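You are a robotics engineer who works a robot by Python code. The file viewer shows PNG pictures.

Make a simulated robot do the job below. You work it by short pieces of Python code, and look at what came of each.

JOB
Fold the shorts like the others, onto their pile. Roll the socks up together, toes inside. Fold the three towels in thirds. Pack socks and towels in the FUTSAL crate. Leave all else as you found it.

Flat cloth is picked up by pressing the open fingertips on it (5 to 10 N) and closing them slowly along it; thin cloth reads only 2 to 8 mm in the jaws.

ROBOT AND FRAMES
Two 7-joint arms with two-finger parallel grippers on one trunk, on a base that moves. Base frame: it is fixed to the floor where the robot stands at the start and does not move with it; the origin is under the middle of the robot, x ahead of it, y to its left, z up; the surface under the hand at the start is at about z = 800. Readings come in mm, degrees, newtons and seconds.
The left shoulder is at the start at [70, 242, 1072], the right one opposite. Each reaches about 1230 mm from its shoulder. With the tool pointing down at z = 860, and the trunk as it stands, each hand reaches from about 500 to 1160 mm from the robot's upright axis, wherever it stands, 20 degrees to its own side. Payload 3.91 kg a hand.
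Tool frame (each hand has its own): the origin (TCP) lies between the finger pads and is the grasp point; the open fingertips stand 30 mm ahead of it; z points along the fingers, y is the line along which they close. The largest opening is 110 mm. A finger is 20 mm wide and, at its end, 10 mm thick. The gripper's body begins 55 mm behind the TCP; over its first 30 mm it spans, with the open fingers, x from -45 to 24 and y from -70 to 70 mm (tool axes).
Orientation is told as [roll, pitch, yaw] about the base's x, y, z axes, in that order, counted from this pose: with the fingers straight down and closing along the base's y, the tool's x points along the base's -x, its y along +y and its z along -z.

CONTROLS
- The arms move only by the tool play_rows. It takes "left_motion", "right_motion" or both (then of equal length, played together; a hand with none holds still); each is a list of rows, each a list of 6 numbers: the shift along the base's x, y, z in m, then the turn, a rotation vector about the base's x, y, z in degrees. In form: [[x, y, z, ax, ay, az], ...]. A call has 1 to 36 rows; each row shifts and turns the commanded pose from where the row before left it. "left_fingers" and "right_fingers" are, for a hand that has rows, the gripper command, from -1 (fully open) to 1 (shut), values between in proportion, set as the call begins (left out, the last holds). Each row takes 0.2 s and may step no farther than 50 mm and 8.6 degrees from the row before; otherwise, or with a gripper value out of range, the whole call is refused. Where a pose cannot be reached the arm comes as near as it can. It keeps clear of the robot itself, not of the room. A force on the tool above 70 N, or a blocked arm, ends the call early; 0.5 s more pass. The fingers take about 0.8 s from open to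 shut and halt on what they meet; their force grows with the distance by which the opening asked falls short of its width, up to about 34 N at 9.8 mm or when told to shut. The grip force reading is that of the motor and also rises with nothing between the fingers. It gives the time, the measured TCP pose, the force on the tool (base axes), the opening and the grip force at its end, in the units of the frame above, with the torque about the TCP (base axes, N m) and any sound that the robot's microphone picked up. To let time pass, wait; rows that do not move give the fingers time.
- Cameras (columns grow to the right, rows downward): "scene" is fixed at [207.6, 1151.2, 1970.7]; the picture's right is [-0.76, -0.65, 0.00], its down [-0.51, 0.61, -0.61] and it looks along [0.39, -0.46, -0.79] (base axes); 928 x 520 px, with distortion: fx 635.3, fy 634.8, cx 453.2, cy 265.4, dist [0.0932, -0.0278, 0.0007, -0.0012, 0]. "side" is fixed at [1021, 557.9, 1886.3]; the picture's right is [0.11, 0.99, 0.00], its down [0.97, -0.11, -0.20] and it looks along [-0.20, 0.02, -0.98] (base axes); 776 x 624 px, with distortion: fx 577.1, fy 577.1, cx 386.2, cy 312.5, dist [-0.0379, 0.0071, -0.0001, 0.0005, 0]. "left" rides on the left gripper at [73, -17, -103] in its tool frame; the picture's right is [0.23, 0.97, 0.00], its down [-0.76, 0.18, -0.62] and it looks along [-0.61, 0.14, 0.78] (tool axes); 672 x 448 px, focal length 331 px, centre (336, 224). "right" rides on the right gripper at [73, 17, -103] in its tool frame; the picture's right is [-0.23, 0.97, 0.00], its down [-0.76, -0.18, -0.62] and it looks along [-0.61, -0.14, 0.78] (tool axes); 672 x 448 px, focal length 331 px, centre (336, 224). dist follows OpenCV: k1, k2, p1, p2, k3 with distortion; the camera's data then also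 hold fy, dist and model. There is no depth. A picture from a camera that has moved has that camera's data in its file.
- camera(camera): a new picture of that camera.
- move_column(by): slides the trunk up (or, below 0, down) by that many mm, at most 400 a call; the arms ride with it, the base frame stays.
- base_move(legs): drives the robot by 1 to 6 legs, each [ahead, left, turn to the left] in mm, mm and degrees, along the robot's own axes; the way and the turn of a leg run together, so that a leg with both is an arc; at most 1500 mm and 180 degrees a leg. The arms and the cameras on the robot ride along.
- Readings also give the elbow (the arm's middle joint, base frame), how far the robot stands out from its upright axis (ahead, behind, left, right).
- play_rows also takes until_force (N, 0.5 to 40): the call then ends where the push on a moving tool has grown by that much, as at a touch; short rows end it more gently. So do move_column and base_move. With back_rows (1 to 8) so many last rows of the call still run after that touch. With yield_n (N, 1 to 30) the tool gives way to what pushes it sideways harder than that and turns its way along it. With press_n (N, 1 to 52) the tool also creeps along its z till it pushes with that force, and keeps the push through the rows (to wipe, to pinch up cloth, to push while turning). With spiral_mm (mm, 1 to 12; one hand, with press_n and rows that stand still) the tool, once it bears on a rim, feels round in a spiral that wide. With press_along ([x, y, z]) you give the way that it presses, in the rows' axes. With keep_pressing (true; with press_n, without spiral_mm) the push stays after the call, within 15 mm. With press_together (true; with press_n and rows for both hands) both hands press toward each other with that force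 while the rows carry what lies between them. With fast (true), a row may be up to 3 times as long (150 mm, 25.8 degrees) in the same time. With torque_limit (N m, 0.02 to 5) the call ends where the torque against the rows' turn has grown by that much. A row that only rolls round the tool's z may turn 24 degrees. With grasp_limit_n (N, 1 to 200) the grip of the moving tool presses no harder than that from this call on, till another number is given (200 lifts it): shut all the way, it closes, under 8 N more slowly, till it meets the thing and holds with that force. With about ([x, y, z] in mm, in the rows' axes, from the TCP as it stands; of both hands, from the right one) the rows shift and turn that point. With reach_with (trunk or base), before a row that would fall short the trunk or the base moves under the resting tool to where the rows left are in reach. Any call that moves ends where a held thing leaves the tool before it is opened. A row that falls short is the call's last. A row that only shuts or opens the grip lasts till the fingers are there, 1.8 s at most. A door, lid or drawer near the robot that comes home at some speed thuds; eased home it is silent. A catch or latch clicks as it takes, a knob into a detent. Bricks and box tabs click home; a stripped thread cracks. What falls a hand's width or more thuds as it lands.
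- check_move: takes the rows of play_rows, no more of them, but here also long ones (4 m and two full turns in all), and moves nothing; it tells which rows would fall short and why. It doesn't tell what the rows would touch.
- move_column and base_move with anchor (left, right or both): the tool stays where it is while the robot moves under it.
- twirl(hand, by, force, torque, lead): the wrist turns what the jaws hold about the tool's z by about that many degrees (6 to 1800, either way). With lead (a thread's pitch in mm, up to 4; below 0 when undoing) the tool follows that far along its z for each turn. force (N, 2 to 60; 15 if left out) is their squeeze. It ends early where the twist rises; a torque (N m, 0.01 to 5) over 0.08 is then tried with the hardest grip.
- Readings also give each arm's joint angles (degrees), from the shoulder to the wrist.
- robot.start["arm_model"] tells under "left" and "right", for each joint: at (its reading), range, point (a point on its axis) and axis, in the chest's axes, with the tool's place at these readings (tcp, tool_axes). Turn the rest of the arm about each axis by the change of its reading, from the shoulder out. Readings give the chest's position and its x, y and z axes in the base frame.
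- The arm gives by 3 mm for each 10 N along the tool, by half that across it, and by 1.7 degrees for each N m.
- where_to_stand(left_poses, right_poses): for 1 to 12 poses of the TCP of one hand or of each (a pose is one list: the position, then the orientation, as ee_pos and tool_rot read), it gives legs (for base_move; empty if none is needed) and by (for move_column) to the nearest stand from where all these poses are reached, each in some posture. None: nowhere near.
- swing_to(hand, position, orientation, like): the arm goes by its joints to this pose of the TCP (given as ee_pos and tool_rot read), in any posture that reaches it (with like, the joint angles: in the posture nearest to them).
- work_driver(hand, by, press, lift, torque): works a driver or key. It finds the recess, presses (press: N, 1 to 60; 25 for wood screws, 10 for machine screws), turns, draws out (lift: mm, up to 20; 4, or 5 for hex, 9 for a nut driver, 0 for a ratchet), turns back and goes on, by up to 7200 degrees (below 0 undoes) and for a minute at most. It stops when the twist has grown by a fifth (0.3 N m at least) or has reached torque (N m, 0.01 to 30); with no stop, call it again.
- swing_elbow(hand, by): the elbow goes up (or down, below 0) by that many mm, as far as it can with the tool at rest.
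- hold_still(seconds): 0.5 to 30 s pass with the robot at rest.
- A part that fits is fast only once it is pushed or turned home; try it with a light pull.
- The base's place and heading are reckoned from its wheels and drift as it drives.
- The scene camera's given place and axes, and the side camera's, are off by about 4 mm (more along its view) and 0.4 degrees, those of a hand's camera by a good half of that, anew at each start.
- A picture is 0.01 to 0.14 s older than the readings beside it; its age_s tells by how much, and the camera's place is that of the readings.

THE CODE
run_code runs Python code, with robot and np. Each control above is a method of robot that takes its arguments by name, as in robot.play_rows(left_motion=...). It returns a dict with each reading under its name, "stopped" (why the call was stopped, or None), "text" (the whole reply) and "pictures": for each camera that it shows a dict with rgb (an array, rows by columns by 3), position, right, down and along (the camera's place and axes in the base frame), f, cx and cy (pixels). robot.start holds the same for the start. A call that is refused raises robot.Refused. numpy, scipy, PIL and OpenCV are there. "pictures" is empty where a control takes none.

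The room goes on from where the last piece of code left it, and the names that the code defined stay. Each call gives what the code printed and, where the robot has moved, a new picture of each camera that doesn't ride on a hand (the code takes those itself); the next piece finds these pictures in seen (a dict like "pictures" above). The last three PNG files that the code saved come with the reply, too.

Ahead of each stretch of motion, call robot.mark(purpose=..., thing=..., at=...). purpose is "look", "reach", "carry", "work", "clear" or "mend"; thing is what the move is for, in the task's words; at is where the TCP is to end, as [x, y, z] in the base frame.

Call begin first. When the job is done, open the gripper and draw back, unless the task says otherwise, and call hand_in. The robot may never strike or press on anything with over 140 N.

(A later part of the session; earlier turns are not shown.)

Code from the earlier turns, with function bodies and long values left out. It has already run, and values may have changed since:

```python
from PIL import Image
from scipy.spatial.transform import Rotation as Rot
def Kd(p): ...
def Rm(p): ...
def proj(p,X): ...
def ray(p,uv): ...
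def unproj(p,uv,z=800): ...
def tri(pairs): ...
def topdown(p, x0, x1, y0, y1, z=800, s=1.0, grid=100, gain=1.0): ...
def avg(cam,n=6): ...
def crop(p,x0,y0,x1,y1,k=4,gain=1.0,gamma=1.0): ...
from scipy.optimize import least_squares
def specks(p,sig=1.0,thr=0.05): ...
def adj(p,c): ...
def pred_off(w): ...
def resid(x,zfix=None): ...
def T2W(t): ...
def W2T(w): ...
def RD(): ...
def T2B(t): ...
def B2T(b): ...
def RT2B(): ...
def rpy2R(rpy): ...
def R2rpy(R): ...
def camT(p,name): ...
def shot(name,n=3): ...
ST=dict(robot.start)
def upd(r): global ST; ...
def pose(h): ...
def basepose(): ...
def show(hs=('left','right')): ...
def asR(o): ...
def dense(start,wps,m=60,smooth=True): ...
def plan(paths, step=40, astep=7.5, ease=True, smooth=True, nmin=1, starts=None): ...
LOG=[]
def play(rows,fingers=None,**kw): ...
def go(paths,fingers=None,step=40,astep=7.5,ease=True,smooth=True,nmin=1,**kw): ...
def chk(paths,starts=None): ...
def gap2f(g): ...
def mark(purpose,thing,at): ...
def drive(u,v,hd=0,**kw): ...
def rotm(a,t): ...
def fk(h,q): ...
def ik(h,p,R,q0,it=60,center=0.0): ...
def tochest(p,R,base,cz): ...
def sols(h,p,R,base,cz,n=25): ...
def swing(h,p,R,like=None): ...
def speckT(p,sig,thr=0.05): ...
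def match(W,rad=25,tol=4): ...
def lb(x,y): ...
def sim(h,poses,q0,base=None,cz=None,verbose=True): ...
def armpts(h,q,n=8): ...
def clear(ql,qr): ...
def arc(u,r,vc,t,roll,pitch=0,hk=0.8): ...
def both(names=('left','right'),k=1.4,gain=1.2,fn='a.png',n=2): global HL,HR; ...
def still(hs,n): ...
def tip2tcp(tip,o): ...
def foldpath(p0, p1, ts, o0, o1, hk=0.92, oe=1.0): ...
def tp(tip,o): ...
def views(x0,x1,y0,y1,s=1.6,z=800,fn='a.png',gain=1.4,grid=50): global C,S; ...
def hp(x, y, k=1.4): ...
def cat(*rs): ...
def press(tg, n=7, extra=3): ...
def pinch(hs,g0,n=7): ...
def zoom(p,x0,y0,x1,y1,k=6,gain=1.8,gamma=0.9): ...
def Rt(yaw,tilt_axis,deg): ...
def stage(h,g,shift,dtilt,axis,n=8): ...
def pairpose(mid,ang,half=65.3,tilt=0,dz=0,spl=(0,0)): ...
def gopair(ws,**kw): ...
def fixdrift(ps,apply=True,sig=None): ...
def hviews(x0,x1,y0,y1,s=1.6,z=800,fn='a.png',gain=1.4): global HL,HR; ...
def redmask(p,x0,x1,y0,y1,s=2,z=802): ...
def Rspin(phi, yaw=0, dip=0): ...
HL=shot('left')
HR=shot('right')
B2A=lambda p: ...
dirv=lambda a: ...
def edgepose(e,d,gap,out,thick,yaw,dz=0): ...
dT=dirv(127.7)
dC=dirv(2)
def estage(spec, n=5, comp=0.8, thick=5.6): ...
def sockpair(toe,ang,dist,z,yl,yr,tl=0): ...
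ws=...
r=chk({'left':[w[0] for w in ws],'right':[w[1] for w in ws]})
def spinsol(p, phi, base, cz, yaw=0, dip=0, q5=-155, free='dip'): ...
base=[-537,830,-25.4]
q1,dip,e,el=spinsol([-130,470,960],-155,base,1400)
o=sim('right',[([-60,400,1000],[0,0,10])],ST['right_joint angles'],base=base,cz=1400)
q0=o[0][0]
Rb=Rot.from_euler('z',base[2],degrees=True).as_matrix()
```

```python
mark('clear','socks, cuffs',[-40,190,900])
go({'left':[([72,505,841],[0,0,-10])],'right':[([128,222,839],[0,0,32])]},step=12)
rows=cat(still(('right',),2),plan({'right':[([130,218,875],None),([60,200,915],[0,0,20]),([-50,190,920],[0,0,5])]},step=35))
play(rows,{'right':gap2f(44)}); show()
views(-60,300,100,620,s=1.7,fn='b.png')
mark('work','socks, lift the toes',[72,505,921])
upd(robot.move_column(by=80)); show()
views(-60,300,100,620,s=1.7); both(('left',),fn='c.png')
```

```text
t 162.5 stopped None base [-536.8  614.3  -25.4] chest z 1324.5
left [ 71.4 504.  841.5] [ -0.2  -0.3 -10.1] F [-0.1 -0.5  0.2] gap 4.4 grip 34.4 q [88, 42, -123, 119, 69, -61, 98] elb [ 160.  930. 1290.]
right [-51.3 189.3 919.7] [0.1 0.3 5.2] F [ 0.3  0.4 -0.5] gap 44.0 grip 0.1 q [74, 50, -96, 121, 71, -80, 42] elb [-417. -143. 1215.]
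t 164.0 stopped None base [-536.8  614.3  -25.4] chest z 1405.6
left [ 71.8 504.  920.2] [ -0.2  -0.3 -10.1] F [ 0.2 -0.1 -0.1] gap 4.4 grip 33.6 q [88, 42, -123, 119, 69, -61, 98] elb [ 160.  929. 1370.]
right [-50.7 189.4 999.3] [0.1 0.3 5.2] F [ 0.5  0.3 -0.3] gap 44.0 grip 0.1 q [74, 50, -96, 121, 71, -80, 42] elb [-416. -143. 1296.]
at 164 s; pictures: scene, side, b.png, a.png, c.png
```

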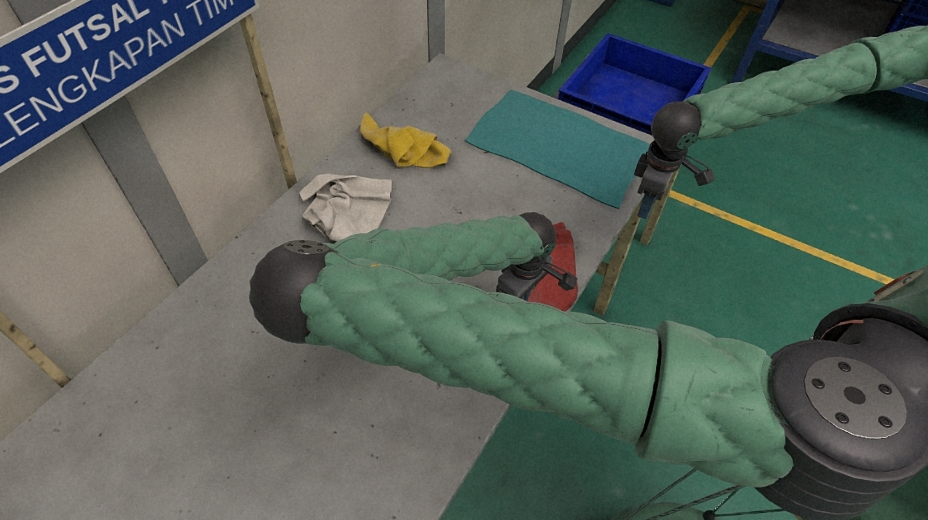

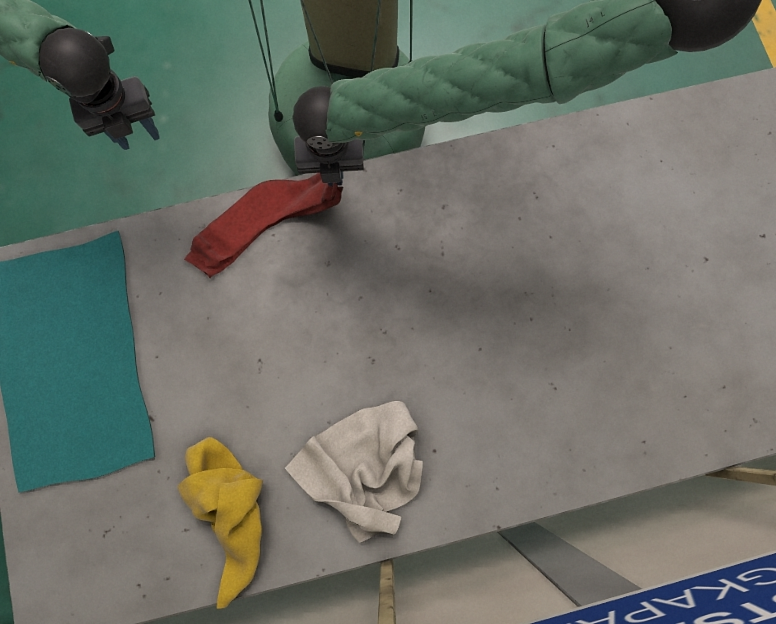

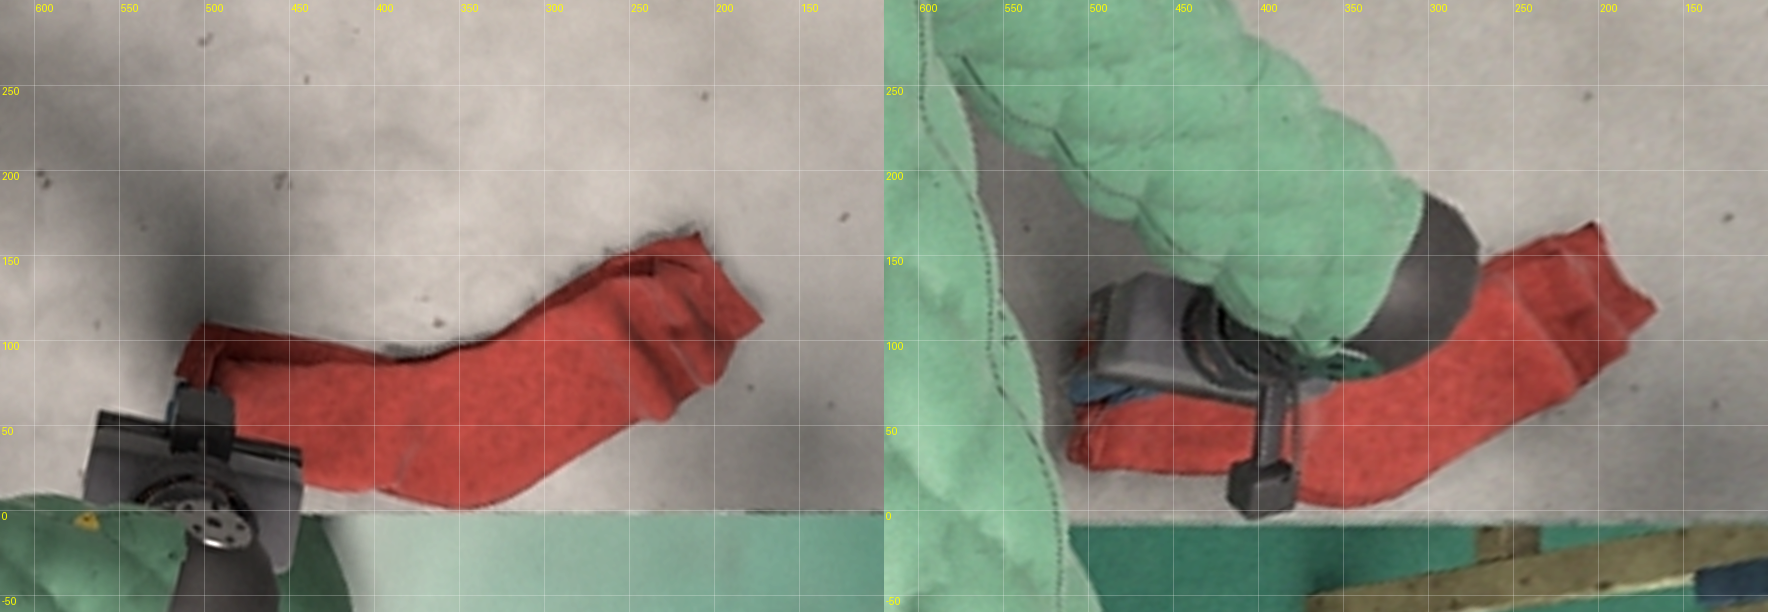

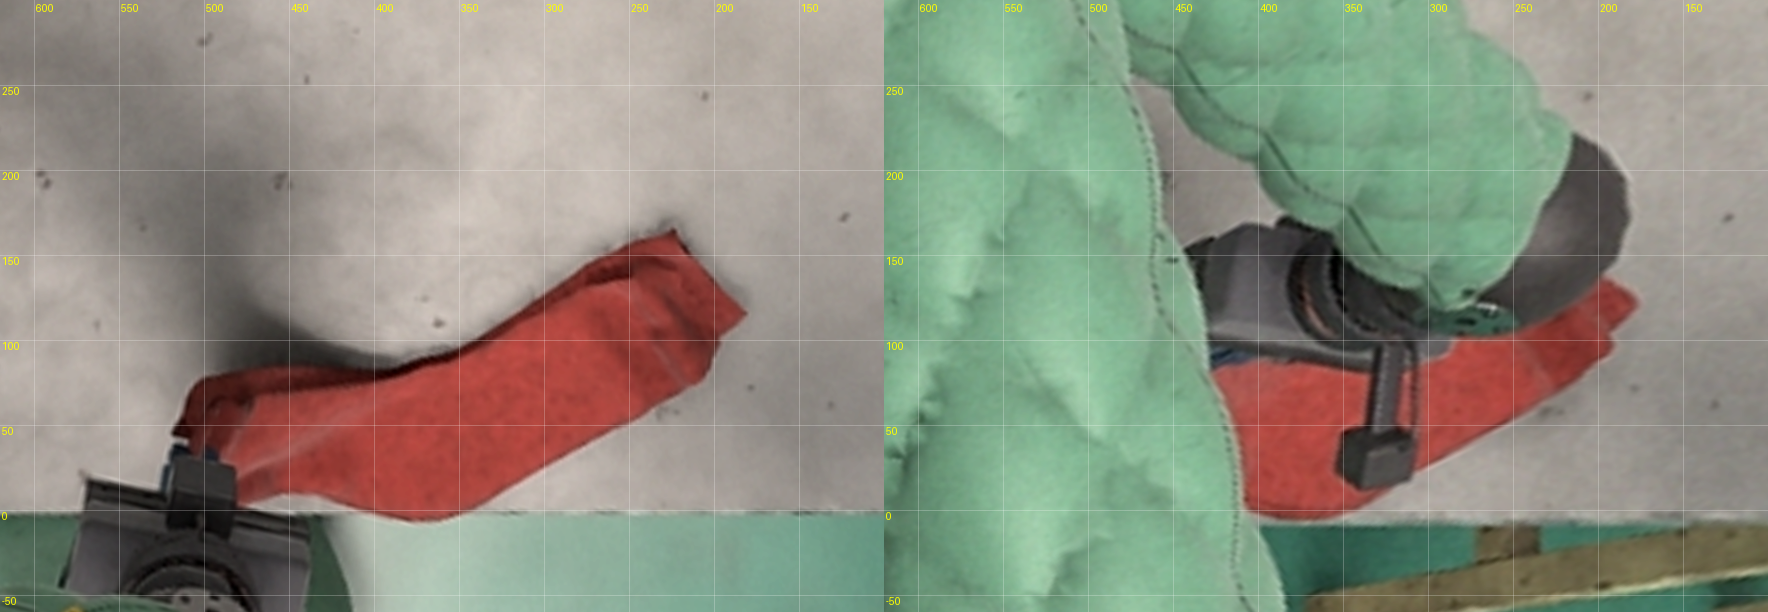

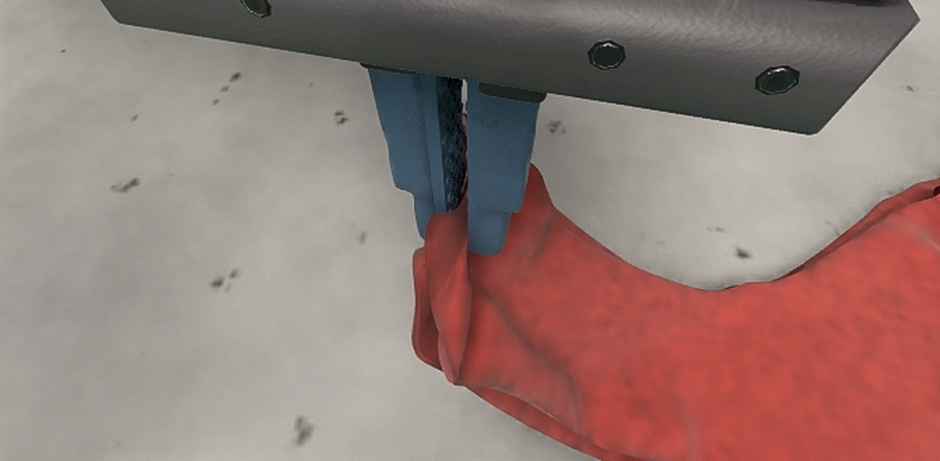

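```python
b=basepose(); cz=ST['chest position'][2]
q1,dip,e,el=spinsol([-110,290,930],-150,b,cz,q5=-155); print(q1.round(),dip,e,el.round())
q0=np.array(ST['right_joint angles']); Rb=Rot.from_euler('z',b[2],degrees=True).as_matrix()
for t in np.linspace(0,1,8):
    p,R,pts,_=fk('right',q0+(q1-q0)*t); print((Rb@(p+[14,5,0])+[b[0],b[1],cz]).round(),(Rb@R[:,2]).round(2),round(clear(ST['left_joint angles'],q0+(q1-q0)*t)))
# model error at the present posture
for h in ('left','right'):
    p,R,_,_=fk(h,ST[h+'_joint angles']); A=np.array(ST['chest axes']).T
    print(h,(A@p+ST['chest position']-np.array(ST[h+'_ee_pos'])).round(1),np.degrees(Rot.from_matrix(A@R@rpy2R(ST[h+'_tool_rot']).T).as_rotvec()).round(2))
```

```text
[ -24.   19.  -19.  123. -155.    0. -167.] -3.950966486940456 9.265477274311706e-11 [-115. -406.  919.]
[ -54.  194. 1009.] [ 0.01 -0.   -1.  ] 338
[ 35. 246. 996.] [ 0.5  -0.01 -0.86] 269
[  90.  293. 1029.] [ 0.86  0.02 -0.52] 219
[  97.  317. 1076.] [ 1.    0.02 -0.1 ] 195
[  65.  324. 1104.] [0.97 0.   0.24] 194
[  15.  324. 1092.] [0.92 0.03 0.4 ] 213
[ -39.  318. 1032.] [0.94 0.06 0.34] 251
[-110.  290.  930.] [ 1.   -0.    0.07] 326
left [-3.8 -0.6  5.5] [ 0.05 -0.43  0.08]
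right [-5.7 -1.   3.8] [ 0.02 -0.32  0.05]
at 164 s; pictures: none, as the robot has not moved
```

```python
mark('reach','socks, toes',[44,460,858])
swing('right',[-110,290,930],Rspin(-150,0,dip),like=q1); show()
print(LOG[-1][-500:])
```

```text
t 169.4 stopped None base [-536.8  614.3  -25.4] chest z 1404.2
left [ 71.4 503.9 921.2] [ -0.2  -0.3 -10.1] F [-0.2 -0.4 -0.1] gap 4.4 grip 33.9 q [88, 42, -123, 119, 69, -61, 98] elb [ 160.  929. 1370.]
right [-109.9  290.5  930. ] [ 97.8 -59.7 -96.7] F [-2.3  2.5 -0.3] gap 44.0 grip 0.1 q [66, 43, -134, 124, 114, 85, -28] elb [-390. -106. 1209.]
97.8, -59.7, -88.4]
right_ft_force: [-2.6, 2.1, -0.3]
right_ft_torque: [0.02, -0.02, -0.33]
right_finger_gap: 44.0
right_gripper_force: 0.1
right_joint angles: [65.5, 42.6, -133.9, 123.7, 114.3, 84.7, -27.8]
right_elbow: [185.0, -145.0, 1209.0]
trunk travel left (down, up): [-850.0, 90.0]
robot x, y, heading: [-64.3, 547.0, -17.1]
stands out: [640.0, 270.0, 680.0, 680.0]
chest position: [-48.4, 542.8, 1404.2]
chest axes: [[0.9556, -0.2946, -0.0085], [0.2946, 0.9556, 0.0], [0.0081, -0.0025, 1.0]]
at 169 s; pictures: scene, side
```

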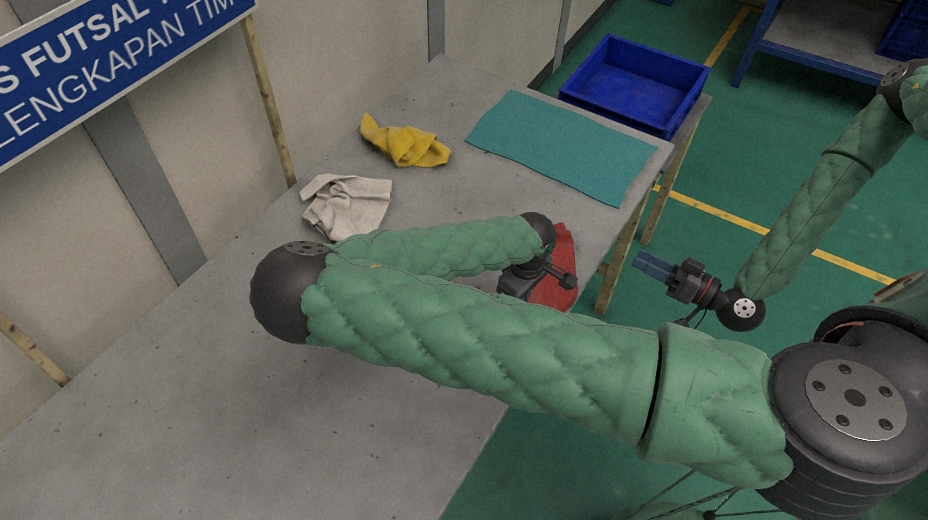

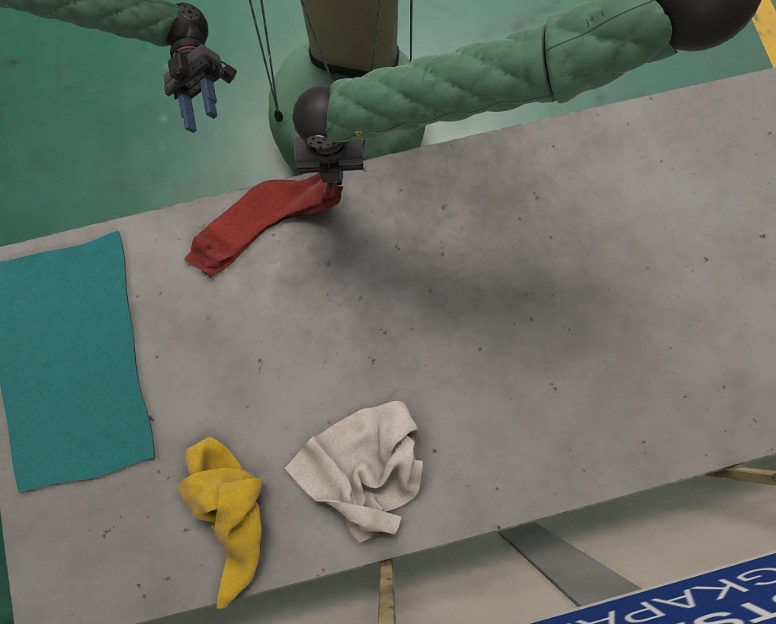

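```python
def swpath(qa,qb,n=13,verbose=True):
    b=basepose(); cz=ST['chest position'][2]; Rb=Rot.from_euler('z',b[2],degrees=True).as_matrix(); ps=[]
    for t in np.linspace(0,1,n):
        p,R,pts,_=fk('right',np.array(qa)+(np.array(qb)-np.array(qa))*t); ps.append(Rb@(p+[14,5,0])+[b[0],b[1],cz])
    ps=np.array(ps); line=np.linspace(ps[0],ps[-1],50)
    dev=np.linalg.norm(ps[:,None]-line[None],axis=2).min(1).max(); sink=min(ps[0,2],ps[-1,2])-ps[:,2].min()
    if verbose: print(ps.round())
    return round(dev),round(sink)
q0=np.array(ST['right_joint angles'])
print(swpath(q0,q1))
# self-motion with the tool at rest
b=basepose(); cz=ST['chest position'][2]
pc,Rc,_,_=fk('right',q0); q=q0.copy(); prev=None
for i in range(130):
    t,R,pts,axs=fk('right',q); J=np.r_[np.cross(axs,t-pts).T/300,axs.T]; nvec=np.linalg.svd(J)[2][-1]
    if prev is None:
        nvec*= -np.sign(fk('right',q+nvec)[2][3][2]-pts[3][2])
    elif nvec@prev<0: nvec=-nvec
    prev=nvec; q=ik('right',pc,Rc,q+nvec*4)[0]
    if i%8==0: print(q.round(),(pts[3]+[0,0,cz]).round())
```

```text
[[-111.  294.  938.]
 [-115.  391. 1001.]
 [-143.  465. 1059.]
 [-182.  520. 1098.]
 [-215.  564. 1114.]
 [-229.  601. 1109.]
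 [-216.  625. 1090.]
 [-179.  630. 1063.]
 [-129.  606. 1034.]
 [ -84.  550. 1003.]
 [ -61.  468.  974.]
 [ -70.  376.  949.]
 [-110.  290.  929.]]
(379, 0)
[  64.   44. -131.  124.  113.   83.  -29.] [ 432. -592. 1210.]
[  47.   51. -110.  124.  108.   69.  -34.] [ 335. -640. 1149.]
[ 28.  53. -88. 124. 104.  57. -38.] [ 243. -653. 1096.]
[  9.  50. -66. 124. 101.  45. -41.] [ 151. -642. 1044.]
[ -7.  42. -45. 124.  97.  30. -45.] [  50. -597.  992.]
[-20.  29. -28. 124.  92.  12. -49.] [ -55. -504.  942.]
[-24.  19. -19. 124.  78.   0. -40.] [-116. -406.  918.]
[-25.  18. -19. 124.  56.   0. -18.] [-117. -404.  918.]
[-25.  18. -19. 124.  33.   0.   5.] [-117. -404.  918.]
[-25.  18. -19. 124.  10.   0.  28.] [-117. -404.  918.]
[-25.  18. -19. 124. -12.   0.  50.] [-117. -404.  918.]
[-25.  18. -19. 124. -35.   0.  73.] [-117. -403.  918.]
[-25.  18. -19. 124. -58.   0.  95.] [-117. -403.  918.]
[-25.  18. -19. 124. -80.   0. 118.] [-117. -403.  918.]
[-27.   8. -11. 124. -92.  11. 125.] [-143. -335.  911.]
[-29. -11.   1. 124. -97.  32. 120.] [-162. -161.  919.]
[ -28.  -23.    8.  124. -101.   45.  117.] [-138.  -39.  946.]
at 169 s; pictures: none, as the robot has not moved
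```

```python
for q5,q7 in [(85,-47),(85,-160),(40,-160),(0,-160),(-40,-160),(-80,-160)]:
    qq=q1.copy(); qq[4]=q5; qq[6]=q7; print(q5,q7,swpath(q0,qq,verbose=False))
qq=q1.copy(); qq[4]=20; qq[6]=-160; swpath(q0,qq)
```

```text
85 -47 (249, 0)
85 -160 (249, 0)
40 -160 (272, 0)
0 -160 (298, 0)
-40 -160 (324, 0)
-80 -160 (348, 0)
[[-111.  294.  938.]
 [ -98.  369.  962.]
 [ -91.  431.  993.]
 [ -87.  477. 1027.]
 [ -83.  507. 1059.]
 [ -79.  522. 1085.]
 [ -72.  523. 1103.]
 [ -64.  512. 1108.]
 [ -57.  489. 1100.]
 [ -52.  454. 1077.]
 [ -55.  409. 1040.]
 [ -72.  354.  989.]
 [-110.  290.  929.]]
at 169 s; pictures: none, as the robot has not moved
```

```python
mark('reach','socks, toes',[44,460,858])
upd(robot.swing_elbow(hand='right',by=-290)); show(('right',))
def spinrows(deg,n=None,shift=(0,0,0)):
    p,R=pose('right'); n=n or int(np.ceil(abs(deg)/20))
    return np.tile(np.r_[RT2B()@np.asarray(shift,float)/1000/n,RT2B()@R[:,2]*deg/n],(n,1))
for d in (-360,330):
    print(d,robot.check_move(right_motion=spinrows(d).tolist())['text'])
```

```text
t 174.5 stopped None base [-536.8  614.3  -25.4] chest z 1404.5
right [-109.4  290.6  930.7] [ 97.8 -59.8 -96.6] F [-2.8  2.3  0. ] gap 44.0 grip 0.1 q [-22, 23, -22, 123, 92, 5, -52] elb [-803.  256.  926.]
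-360 right hand would fall short: row 17, 18 (row 17: joint 3, 7 at its end (1 is at the shoulder); short by 1.0 mm and 9.0 degrees; another posture of the arm reaches the last pose; with reach_with the robot looks for a place from which the rows are in reach)
330 right hand would fall short: row 16, 17 (row 16: joint 5, 7 at its end (1 is at the shoulder); short by 1.0 mm and 12.0 degrees; another posture of the arm reaches the last pose; with reach_with the robot looks for a place from which the rows are in reach)
at 174 s; pictures: scene, side
```

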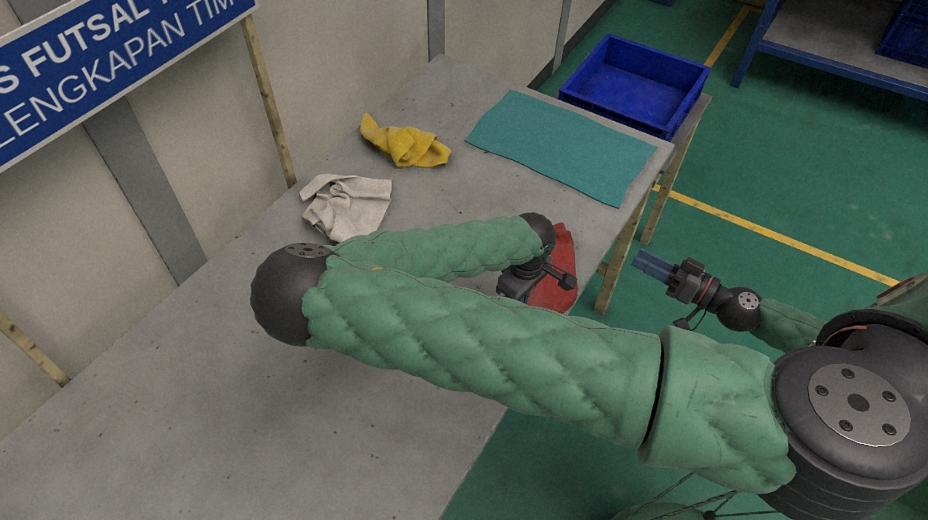

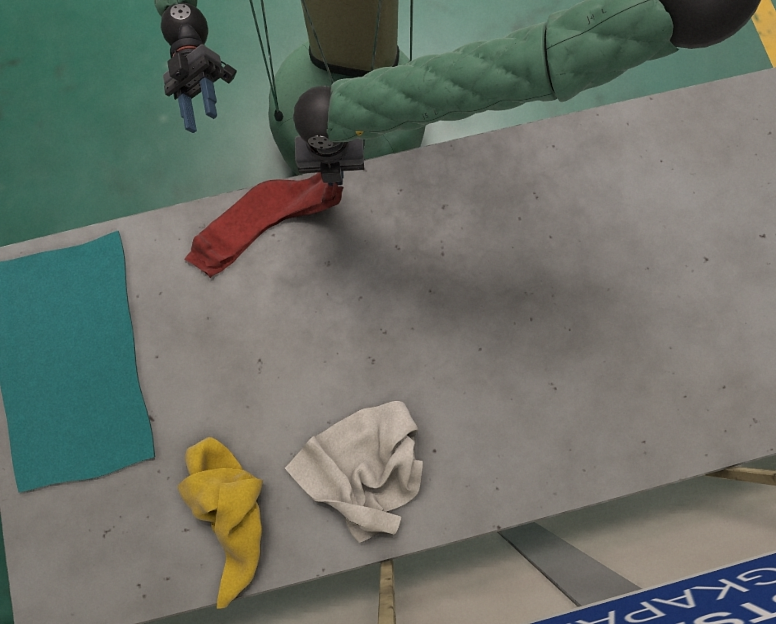

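```python
b=basepose(); cz=ST['chest position'][2]
q1,dip,e,el=spinsol([-85,290,900],-150,b,cz,q5=-155); print(q1.round(),dip,swpath(ST['right_joint angles'],q1,verbose=False))
swing('right',[-85,290,900],Rspin(-150,0,dip),like=q1); show(('right',))
print(robot.check_move(right_motion=spinrows(680).tolist())['text'])
```

```text
[ -22.   18.  -20.  118. -155.    0. -167.] -2.462668067746803 (13, 0)
t 182.7 stopped None base [-536.8  614.3  -25.4] chest z 1404.0
right [-85.1 289.9 900.1] [ 94.4 -60.  -93.7] F [-2.2  2.2 -0.1] gap 44.0 grip 0.1 q [-21, 18, -20, 119, -149, 0, -173] elb [-780.  295.  909.]
right hand would fall short: row 21, 22, 23, 24, 25, 26, 27, 28, 29, 30 (row 21: the arm would meet the robot's body; short by 0.0 mm and 11.0 degrees; another posture of the arm reaches the last pose; with reach_with the robot looks for a place from which the rows are in reach)
at 183 s; pictures: scene, side
```

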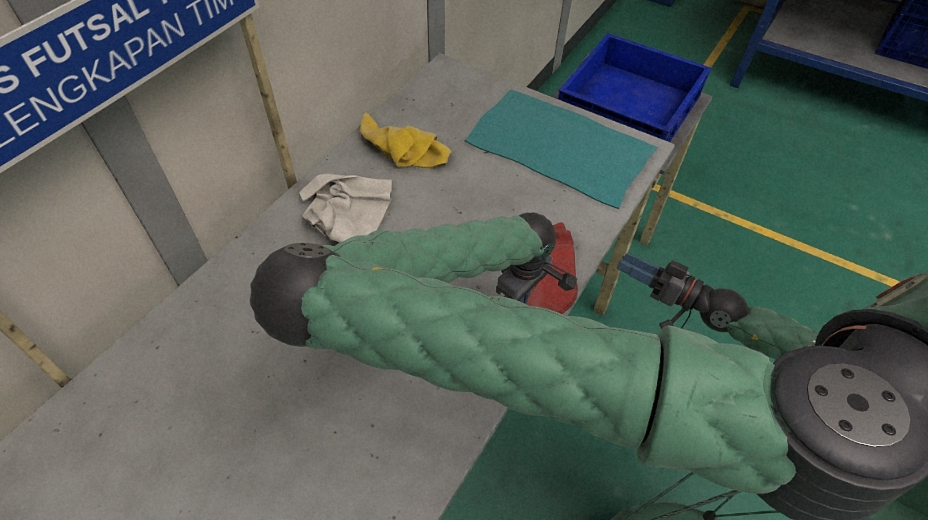

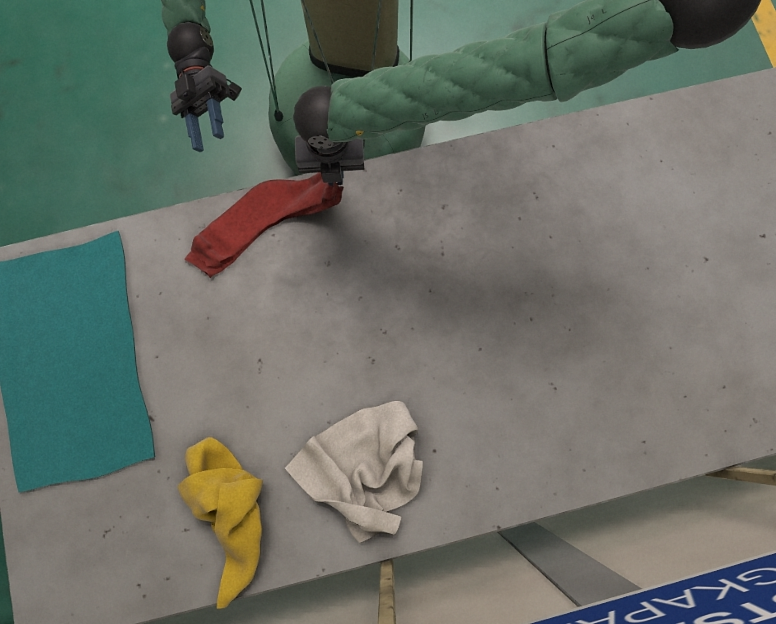

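```python
b=basepose(); mark('reach','socks, toes',[44,462,858])
drive(b[0],b[1]+185,b[2],anchor='left'); show()
HL=shot('left',4);HR=shot('right',4); fixdrift([HL],sig=2.2,apply=False)
both(fn='b.png'); views(-200,300,130,620,s=1.7)
topdown(HL,-20,300,300,700,s=2.5,gain=1.4,grid=50).save('c.png')
```

```text
t 186.8 stopped None base [-532.6  794.9  -25.4] chest z 1404.7
left [ 70.4 504.6 921.7] [ -0.2  -0.3 -10.1] F [ 0.2 -0.2  0.1] gap 4.4 grip 33.8 q [86, 24, -117, 103, 78, -63, 99] elb [ 171.  939. 1348.]
right [-86.4 474.3 900.1] [ 94.5 -59.9 -93.8] F [-2.4  2.4  0. ] gap 44.0 grip 0.0 q [-22, 18, -20, 119, -149, 0, -173] elb [-781.  480.  909.]
drift fix [-0.83 -0.19 -0.1 ] 7 med res 0.46
at 187 s; pictures: scene, side, b.png, a.png, c.png
```

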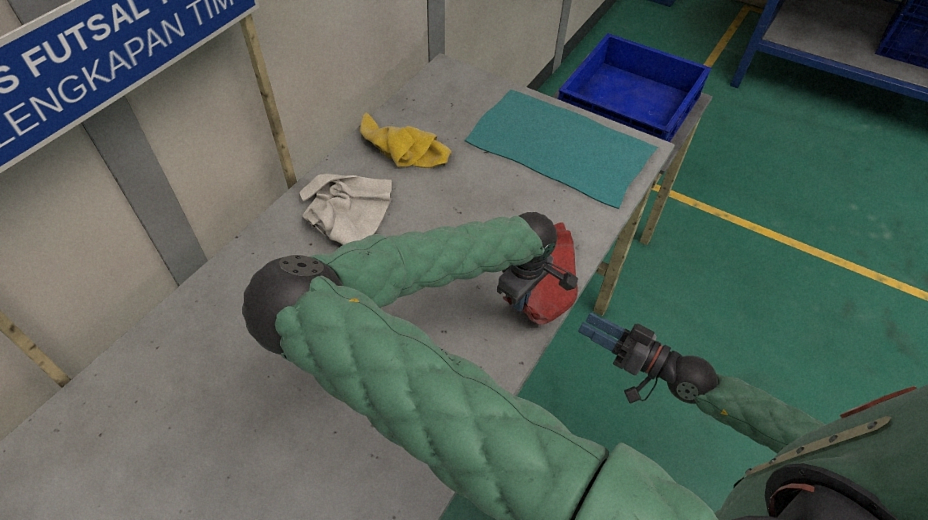

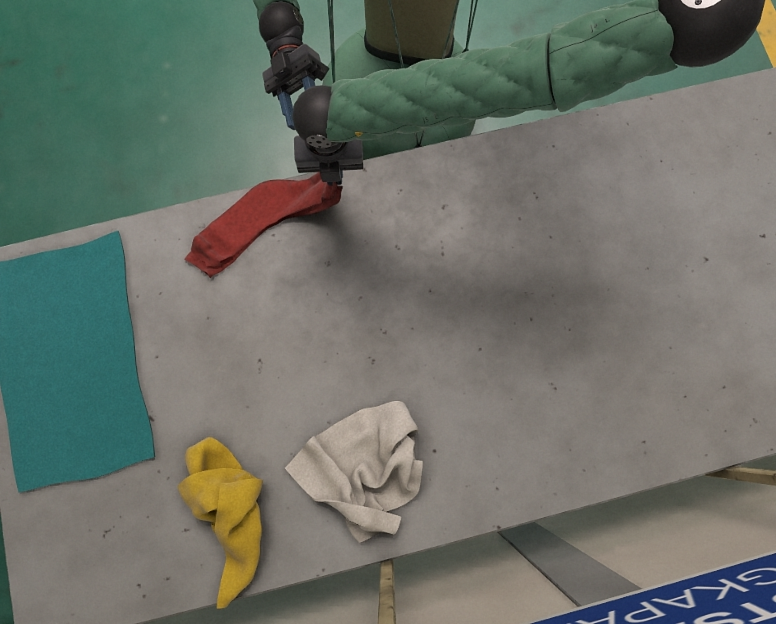

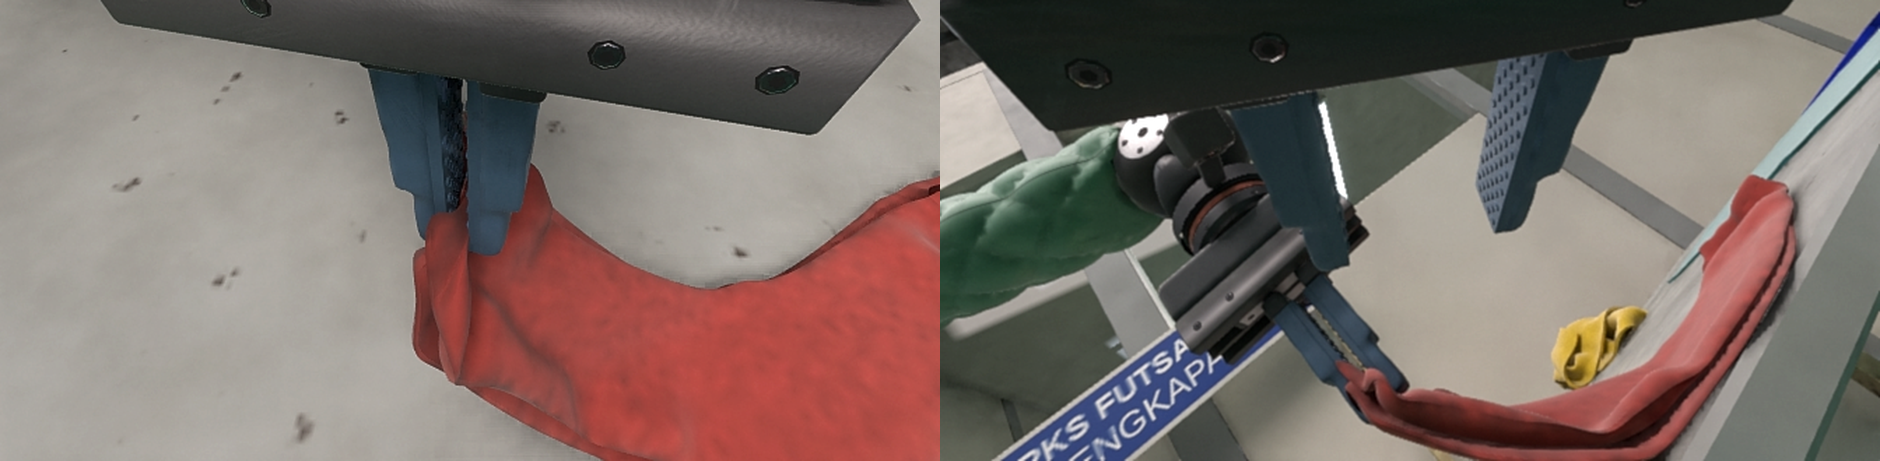

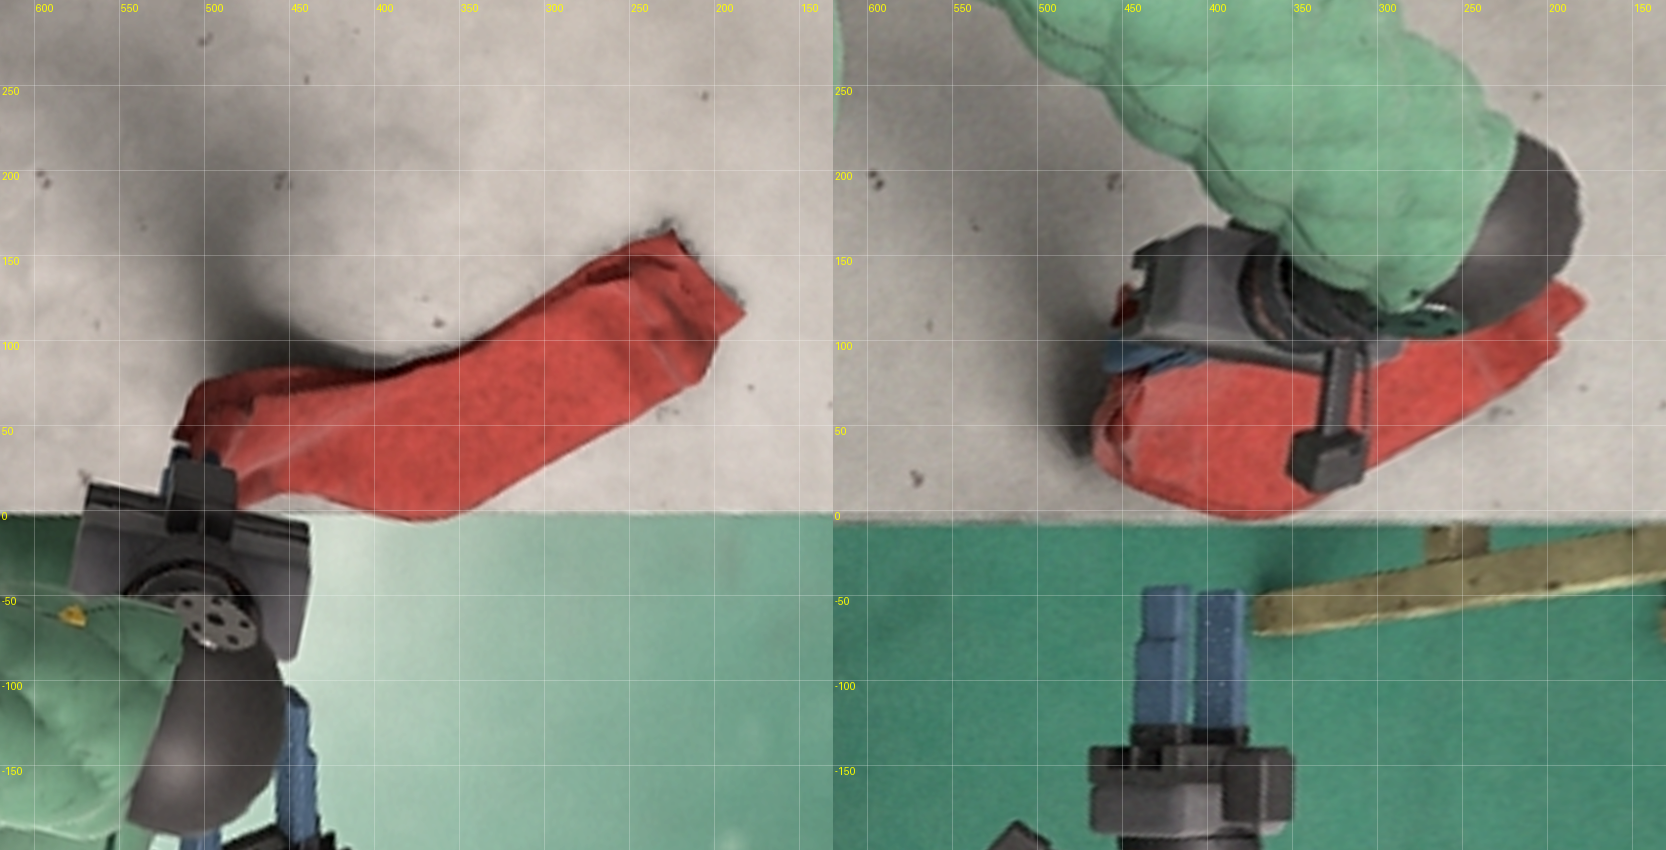

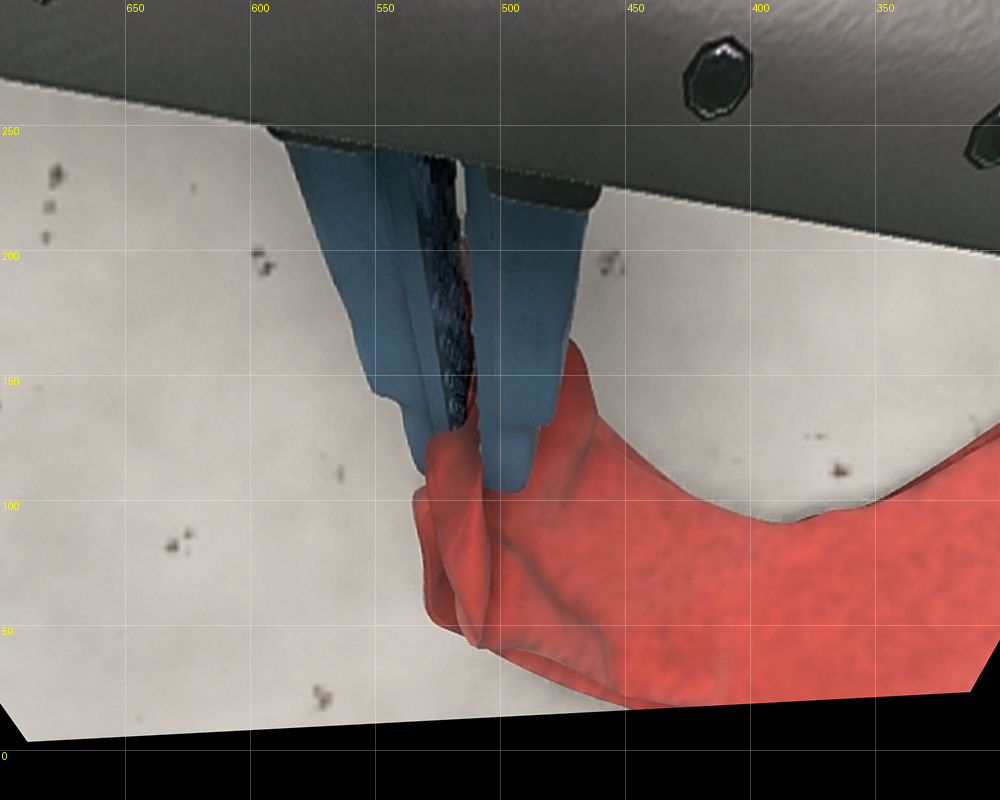

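```python
b=basepose(); cz=ST['chest position'][2]
qh,dip,e,el=spinsol([43,455,860],-158,b,cz,q5=-158); print(qh.round(),dip,el.round())
paths={'left':[([66,470,916],[0,0,-5]),([65,456,911],[0,0,-2]),([65,455,910],[0,0,-2])],
       'right':[([-55,460,868],Rspin(-158,0,dip)),([-10,455,860],Rspin(-158,0,dip)),([43,455,860],Rspin(-158,0,dip))]}
r=chk(paths)
if 'every row' in r['text']:
    mark('reach','socks, toes',[43,455,860])
    go({h:w[:2] for h,w in paths.items()},{'right':gap2f(56)},step=20); show()
    both(fn='b.png'); C=shot('scene',3); crop(C,470,200,700,400,5,1.4).save('a.png')
```

```text
[  -8.   13.  -23.  104. -158.    0. -171.] -1.778778056876994 [  26. -356.  875.]
every row is in reach
t 189.1 stopped None base [-532.7  794.7  -25.4] chest z 1404.7
left [ 65.6 456.6 910.9] [-0.1  0.  -2.3] F [ 0.3 -0.5 -0.1] gap 4.4 grip 33.8 q [84, 19, -115, 98, 79, -64, 106] elb [ 163.  895. 1332.]
right [ -9.5 455.  860.1] [ 95.  -67.7 -94.5] F [-2.4  2.9 -0.3] gap 55.9 grip 0.0 q [-12, 16, -22, 109, -155, -1, -174] elb [-705.  459.  887.]
at 189 s; pictures: scene, side, b.png, a.png
```

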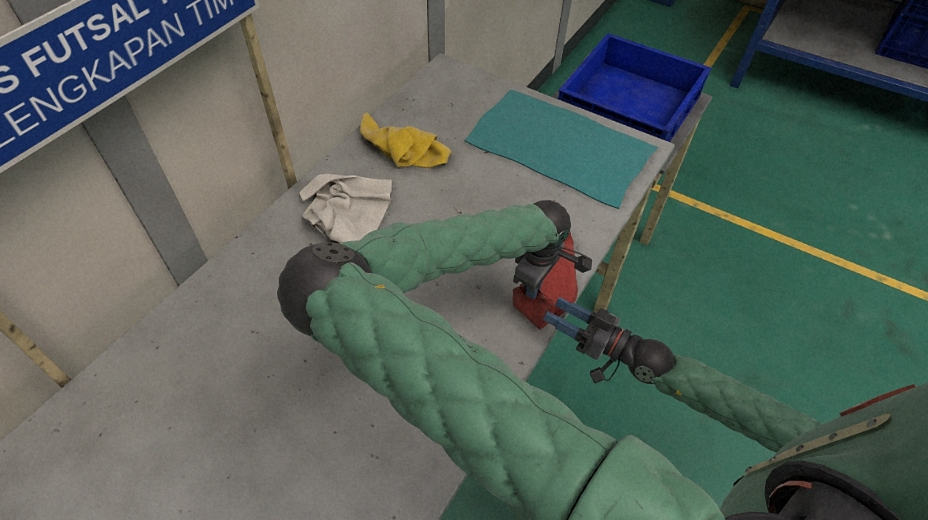

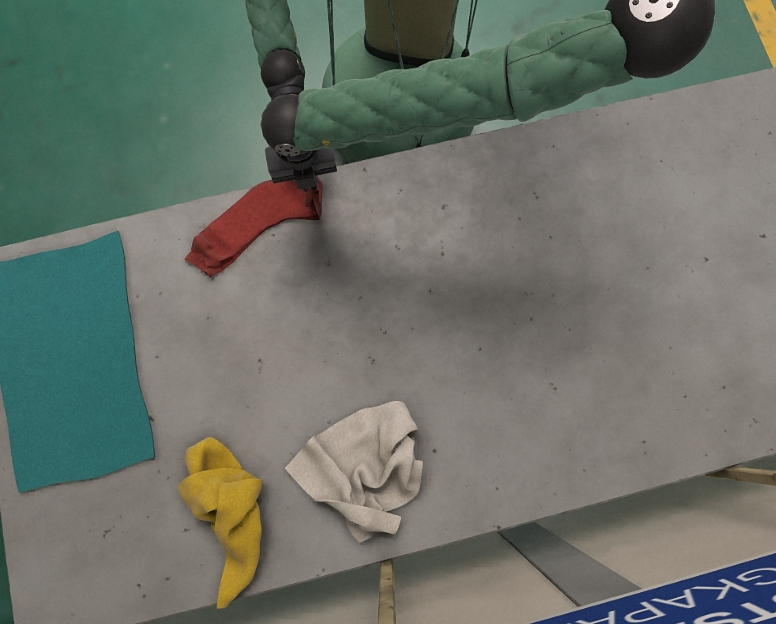

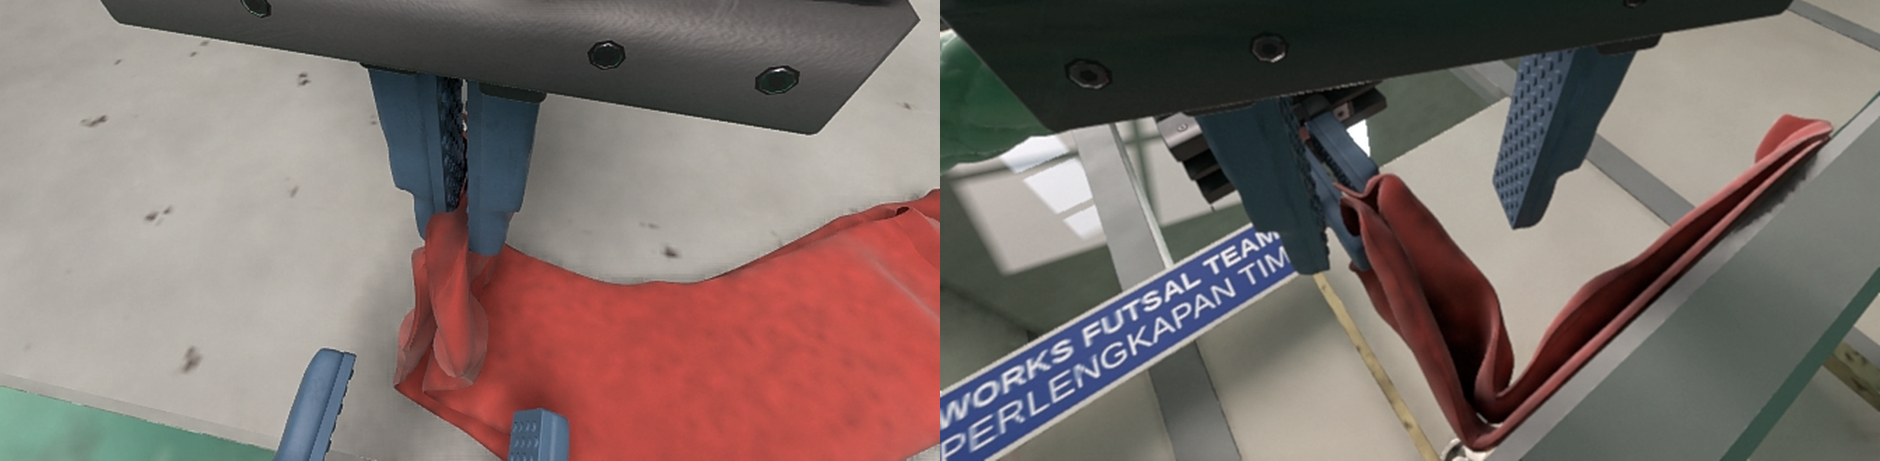

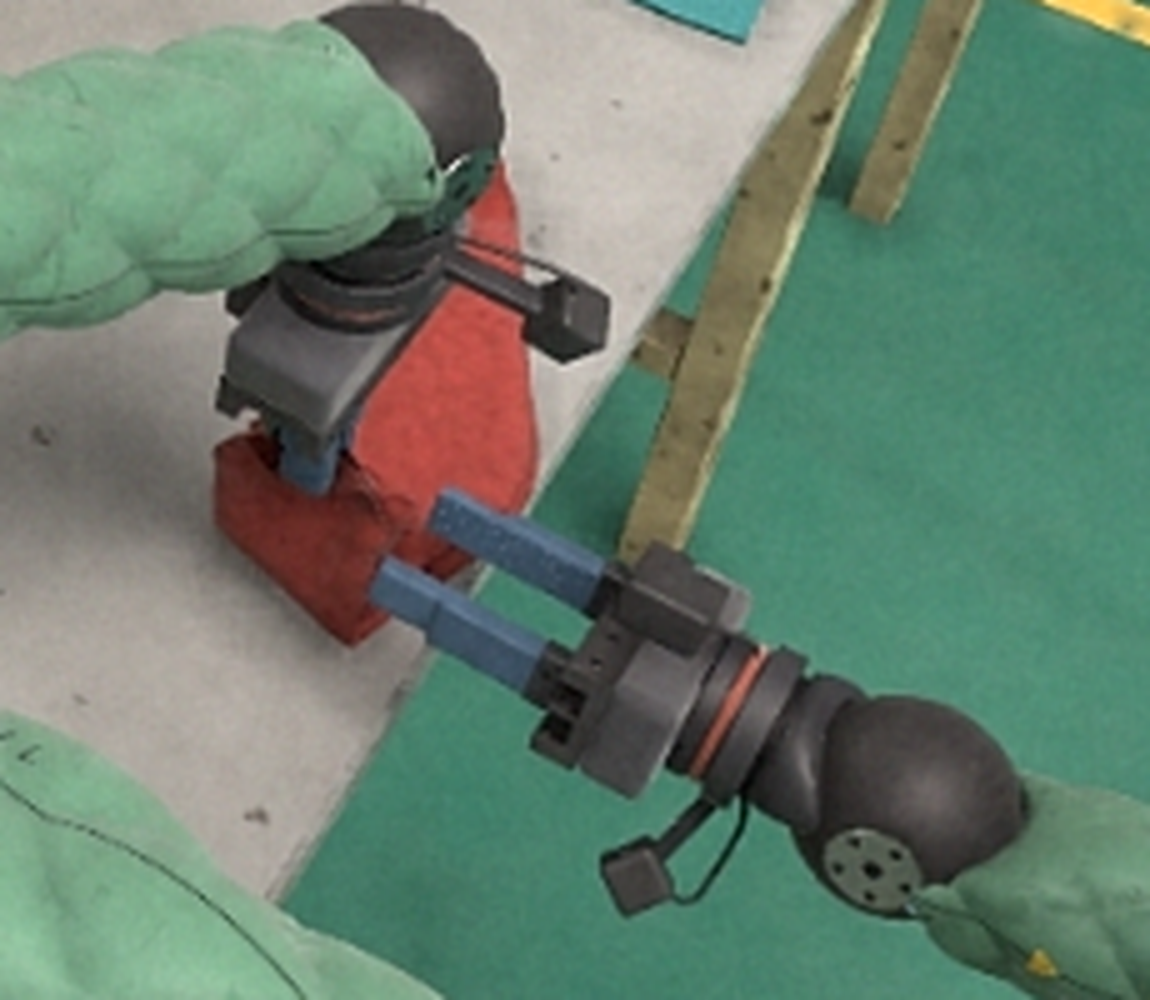

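```python
mark('reach','socks, toes',[43,457,860])
go({'left':[([63,456,911],None)],'right':[([43,457,860],Rspin(-158,0,dip))]},step=16)
play(still(('right',),4),{'right':1}); show()
both(fn='b.png'); views(-60,300,130,560,s=2,fn='a.png')
```

```text
t 196.4 stopped None base [-532.7  794.7  -25.4] chest z 1404.6
left [ 62.8 454.8 910.3] [-0.5 -0.1 -2.1] F [ 0.9 -7.6 -2. ] gap 4.8 grip 34.1 q [84, 19, -115, 98, 78, -64, 107] elb [ 163.  895. 1330.]
right [ 43.  459.8 860.5] [ 94.9 -68.5 -94.3] F [-3.1  9.8  1.7] gap 4.4 grip 33.8 q [-8, 13, -24, 105, -156, 0, -174] elb [-653.  465.  876.]
at 196 s; pictures: scene, side, b.png, a.png
```

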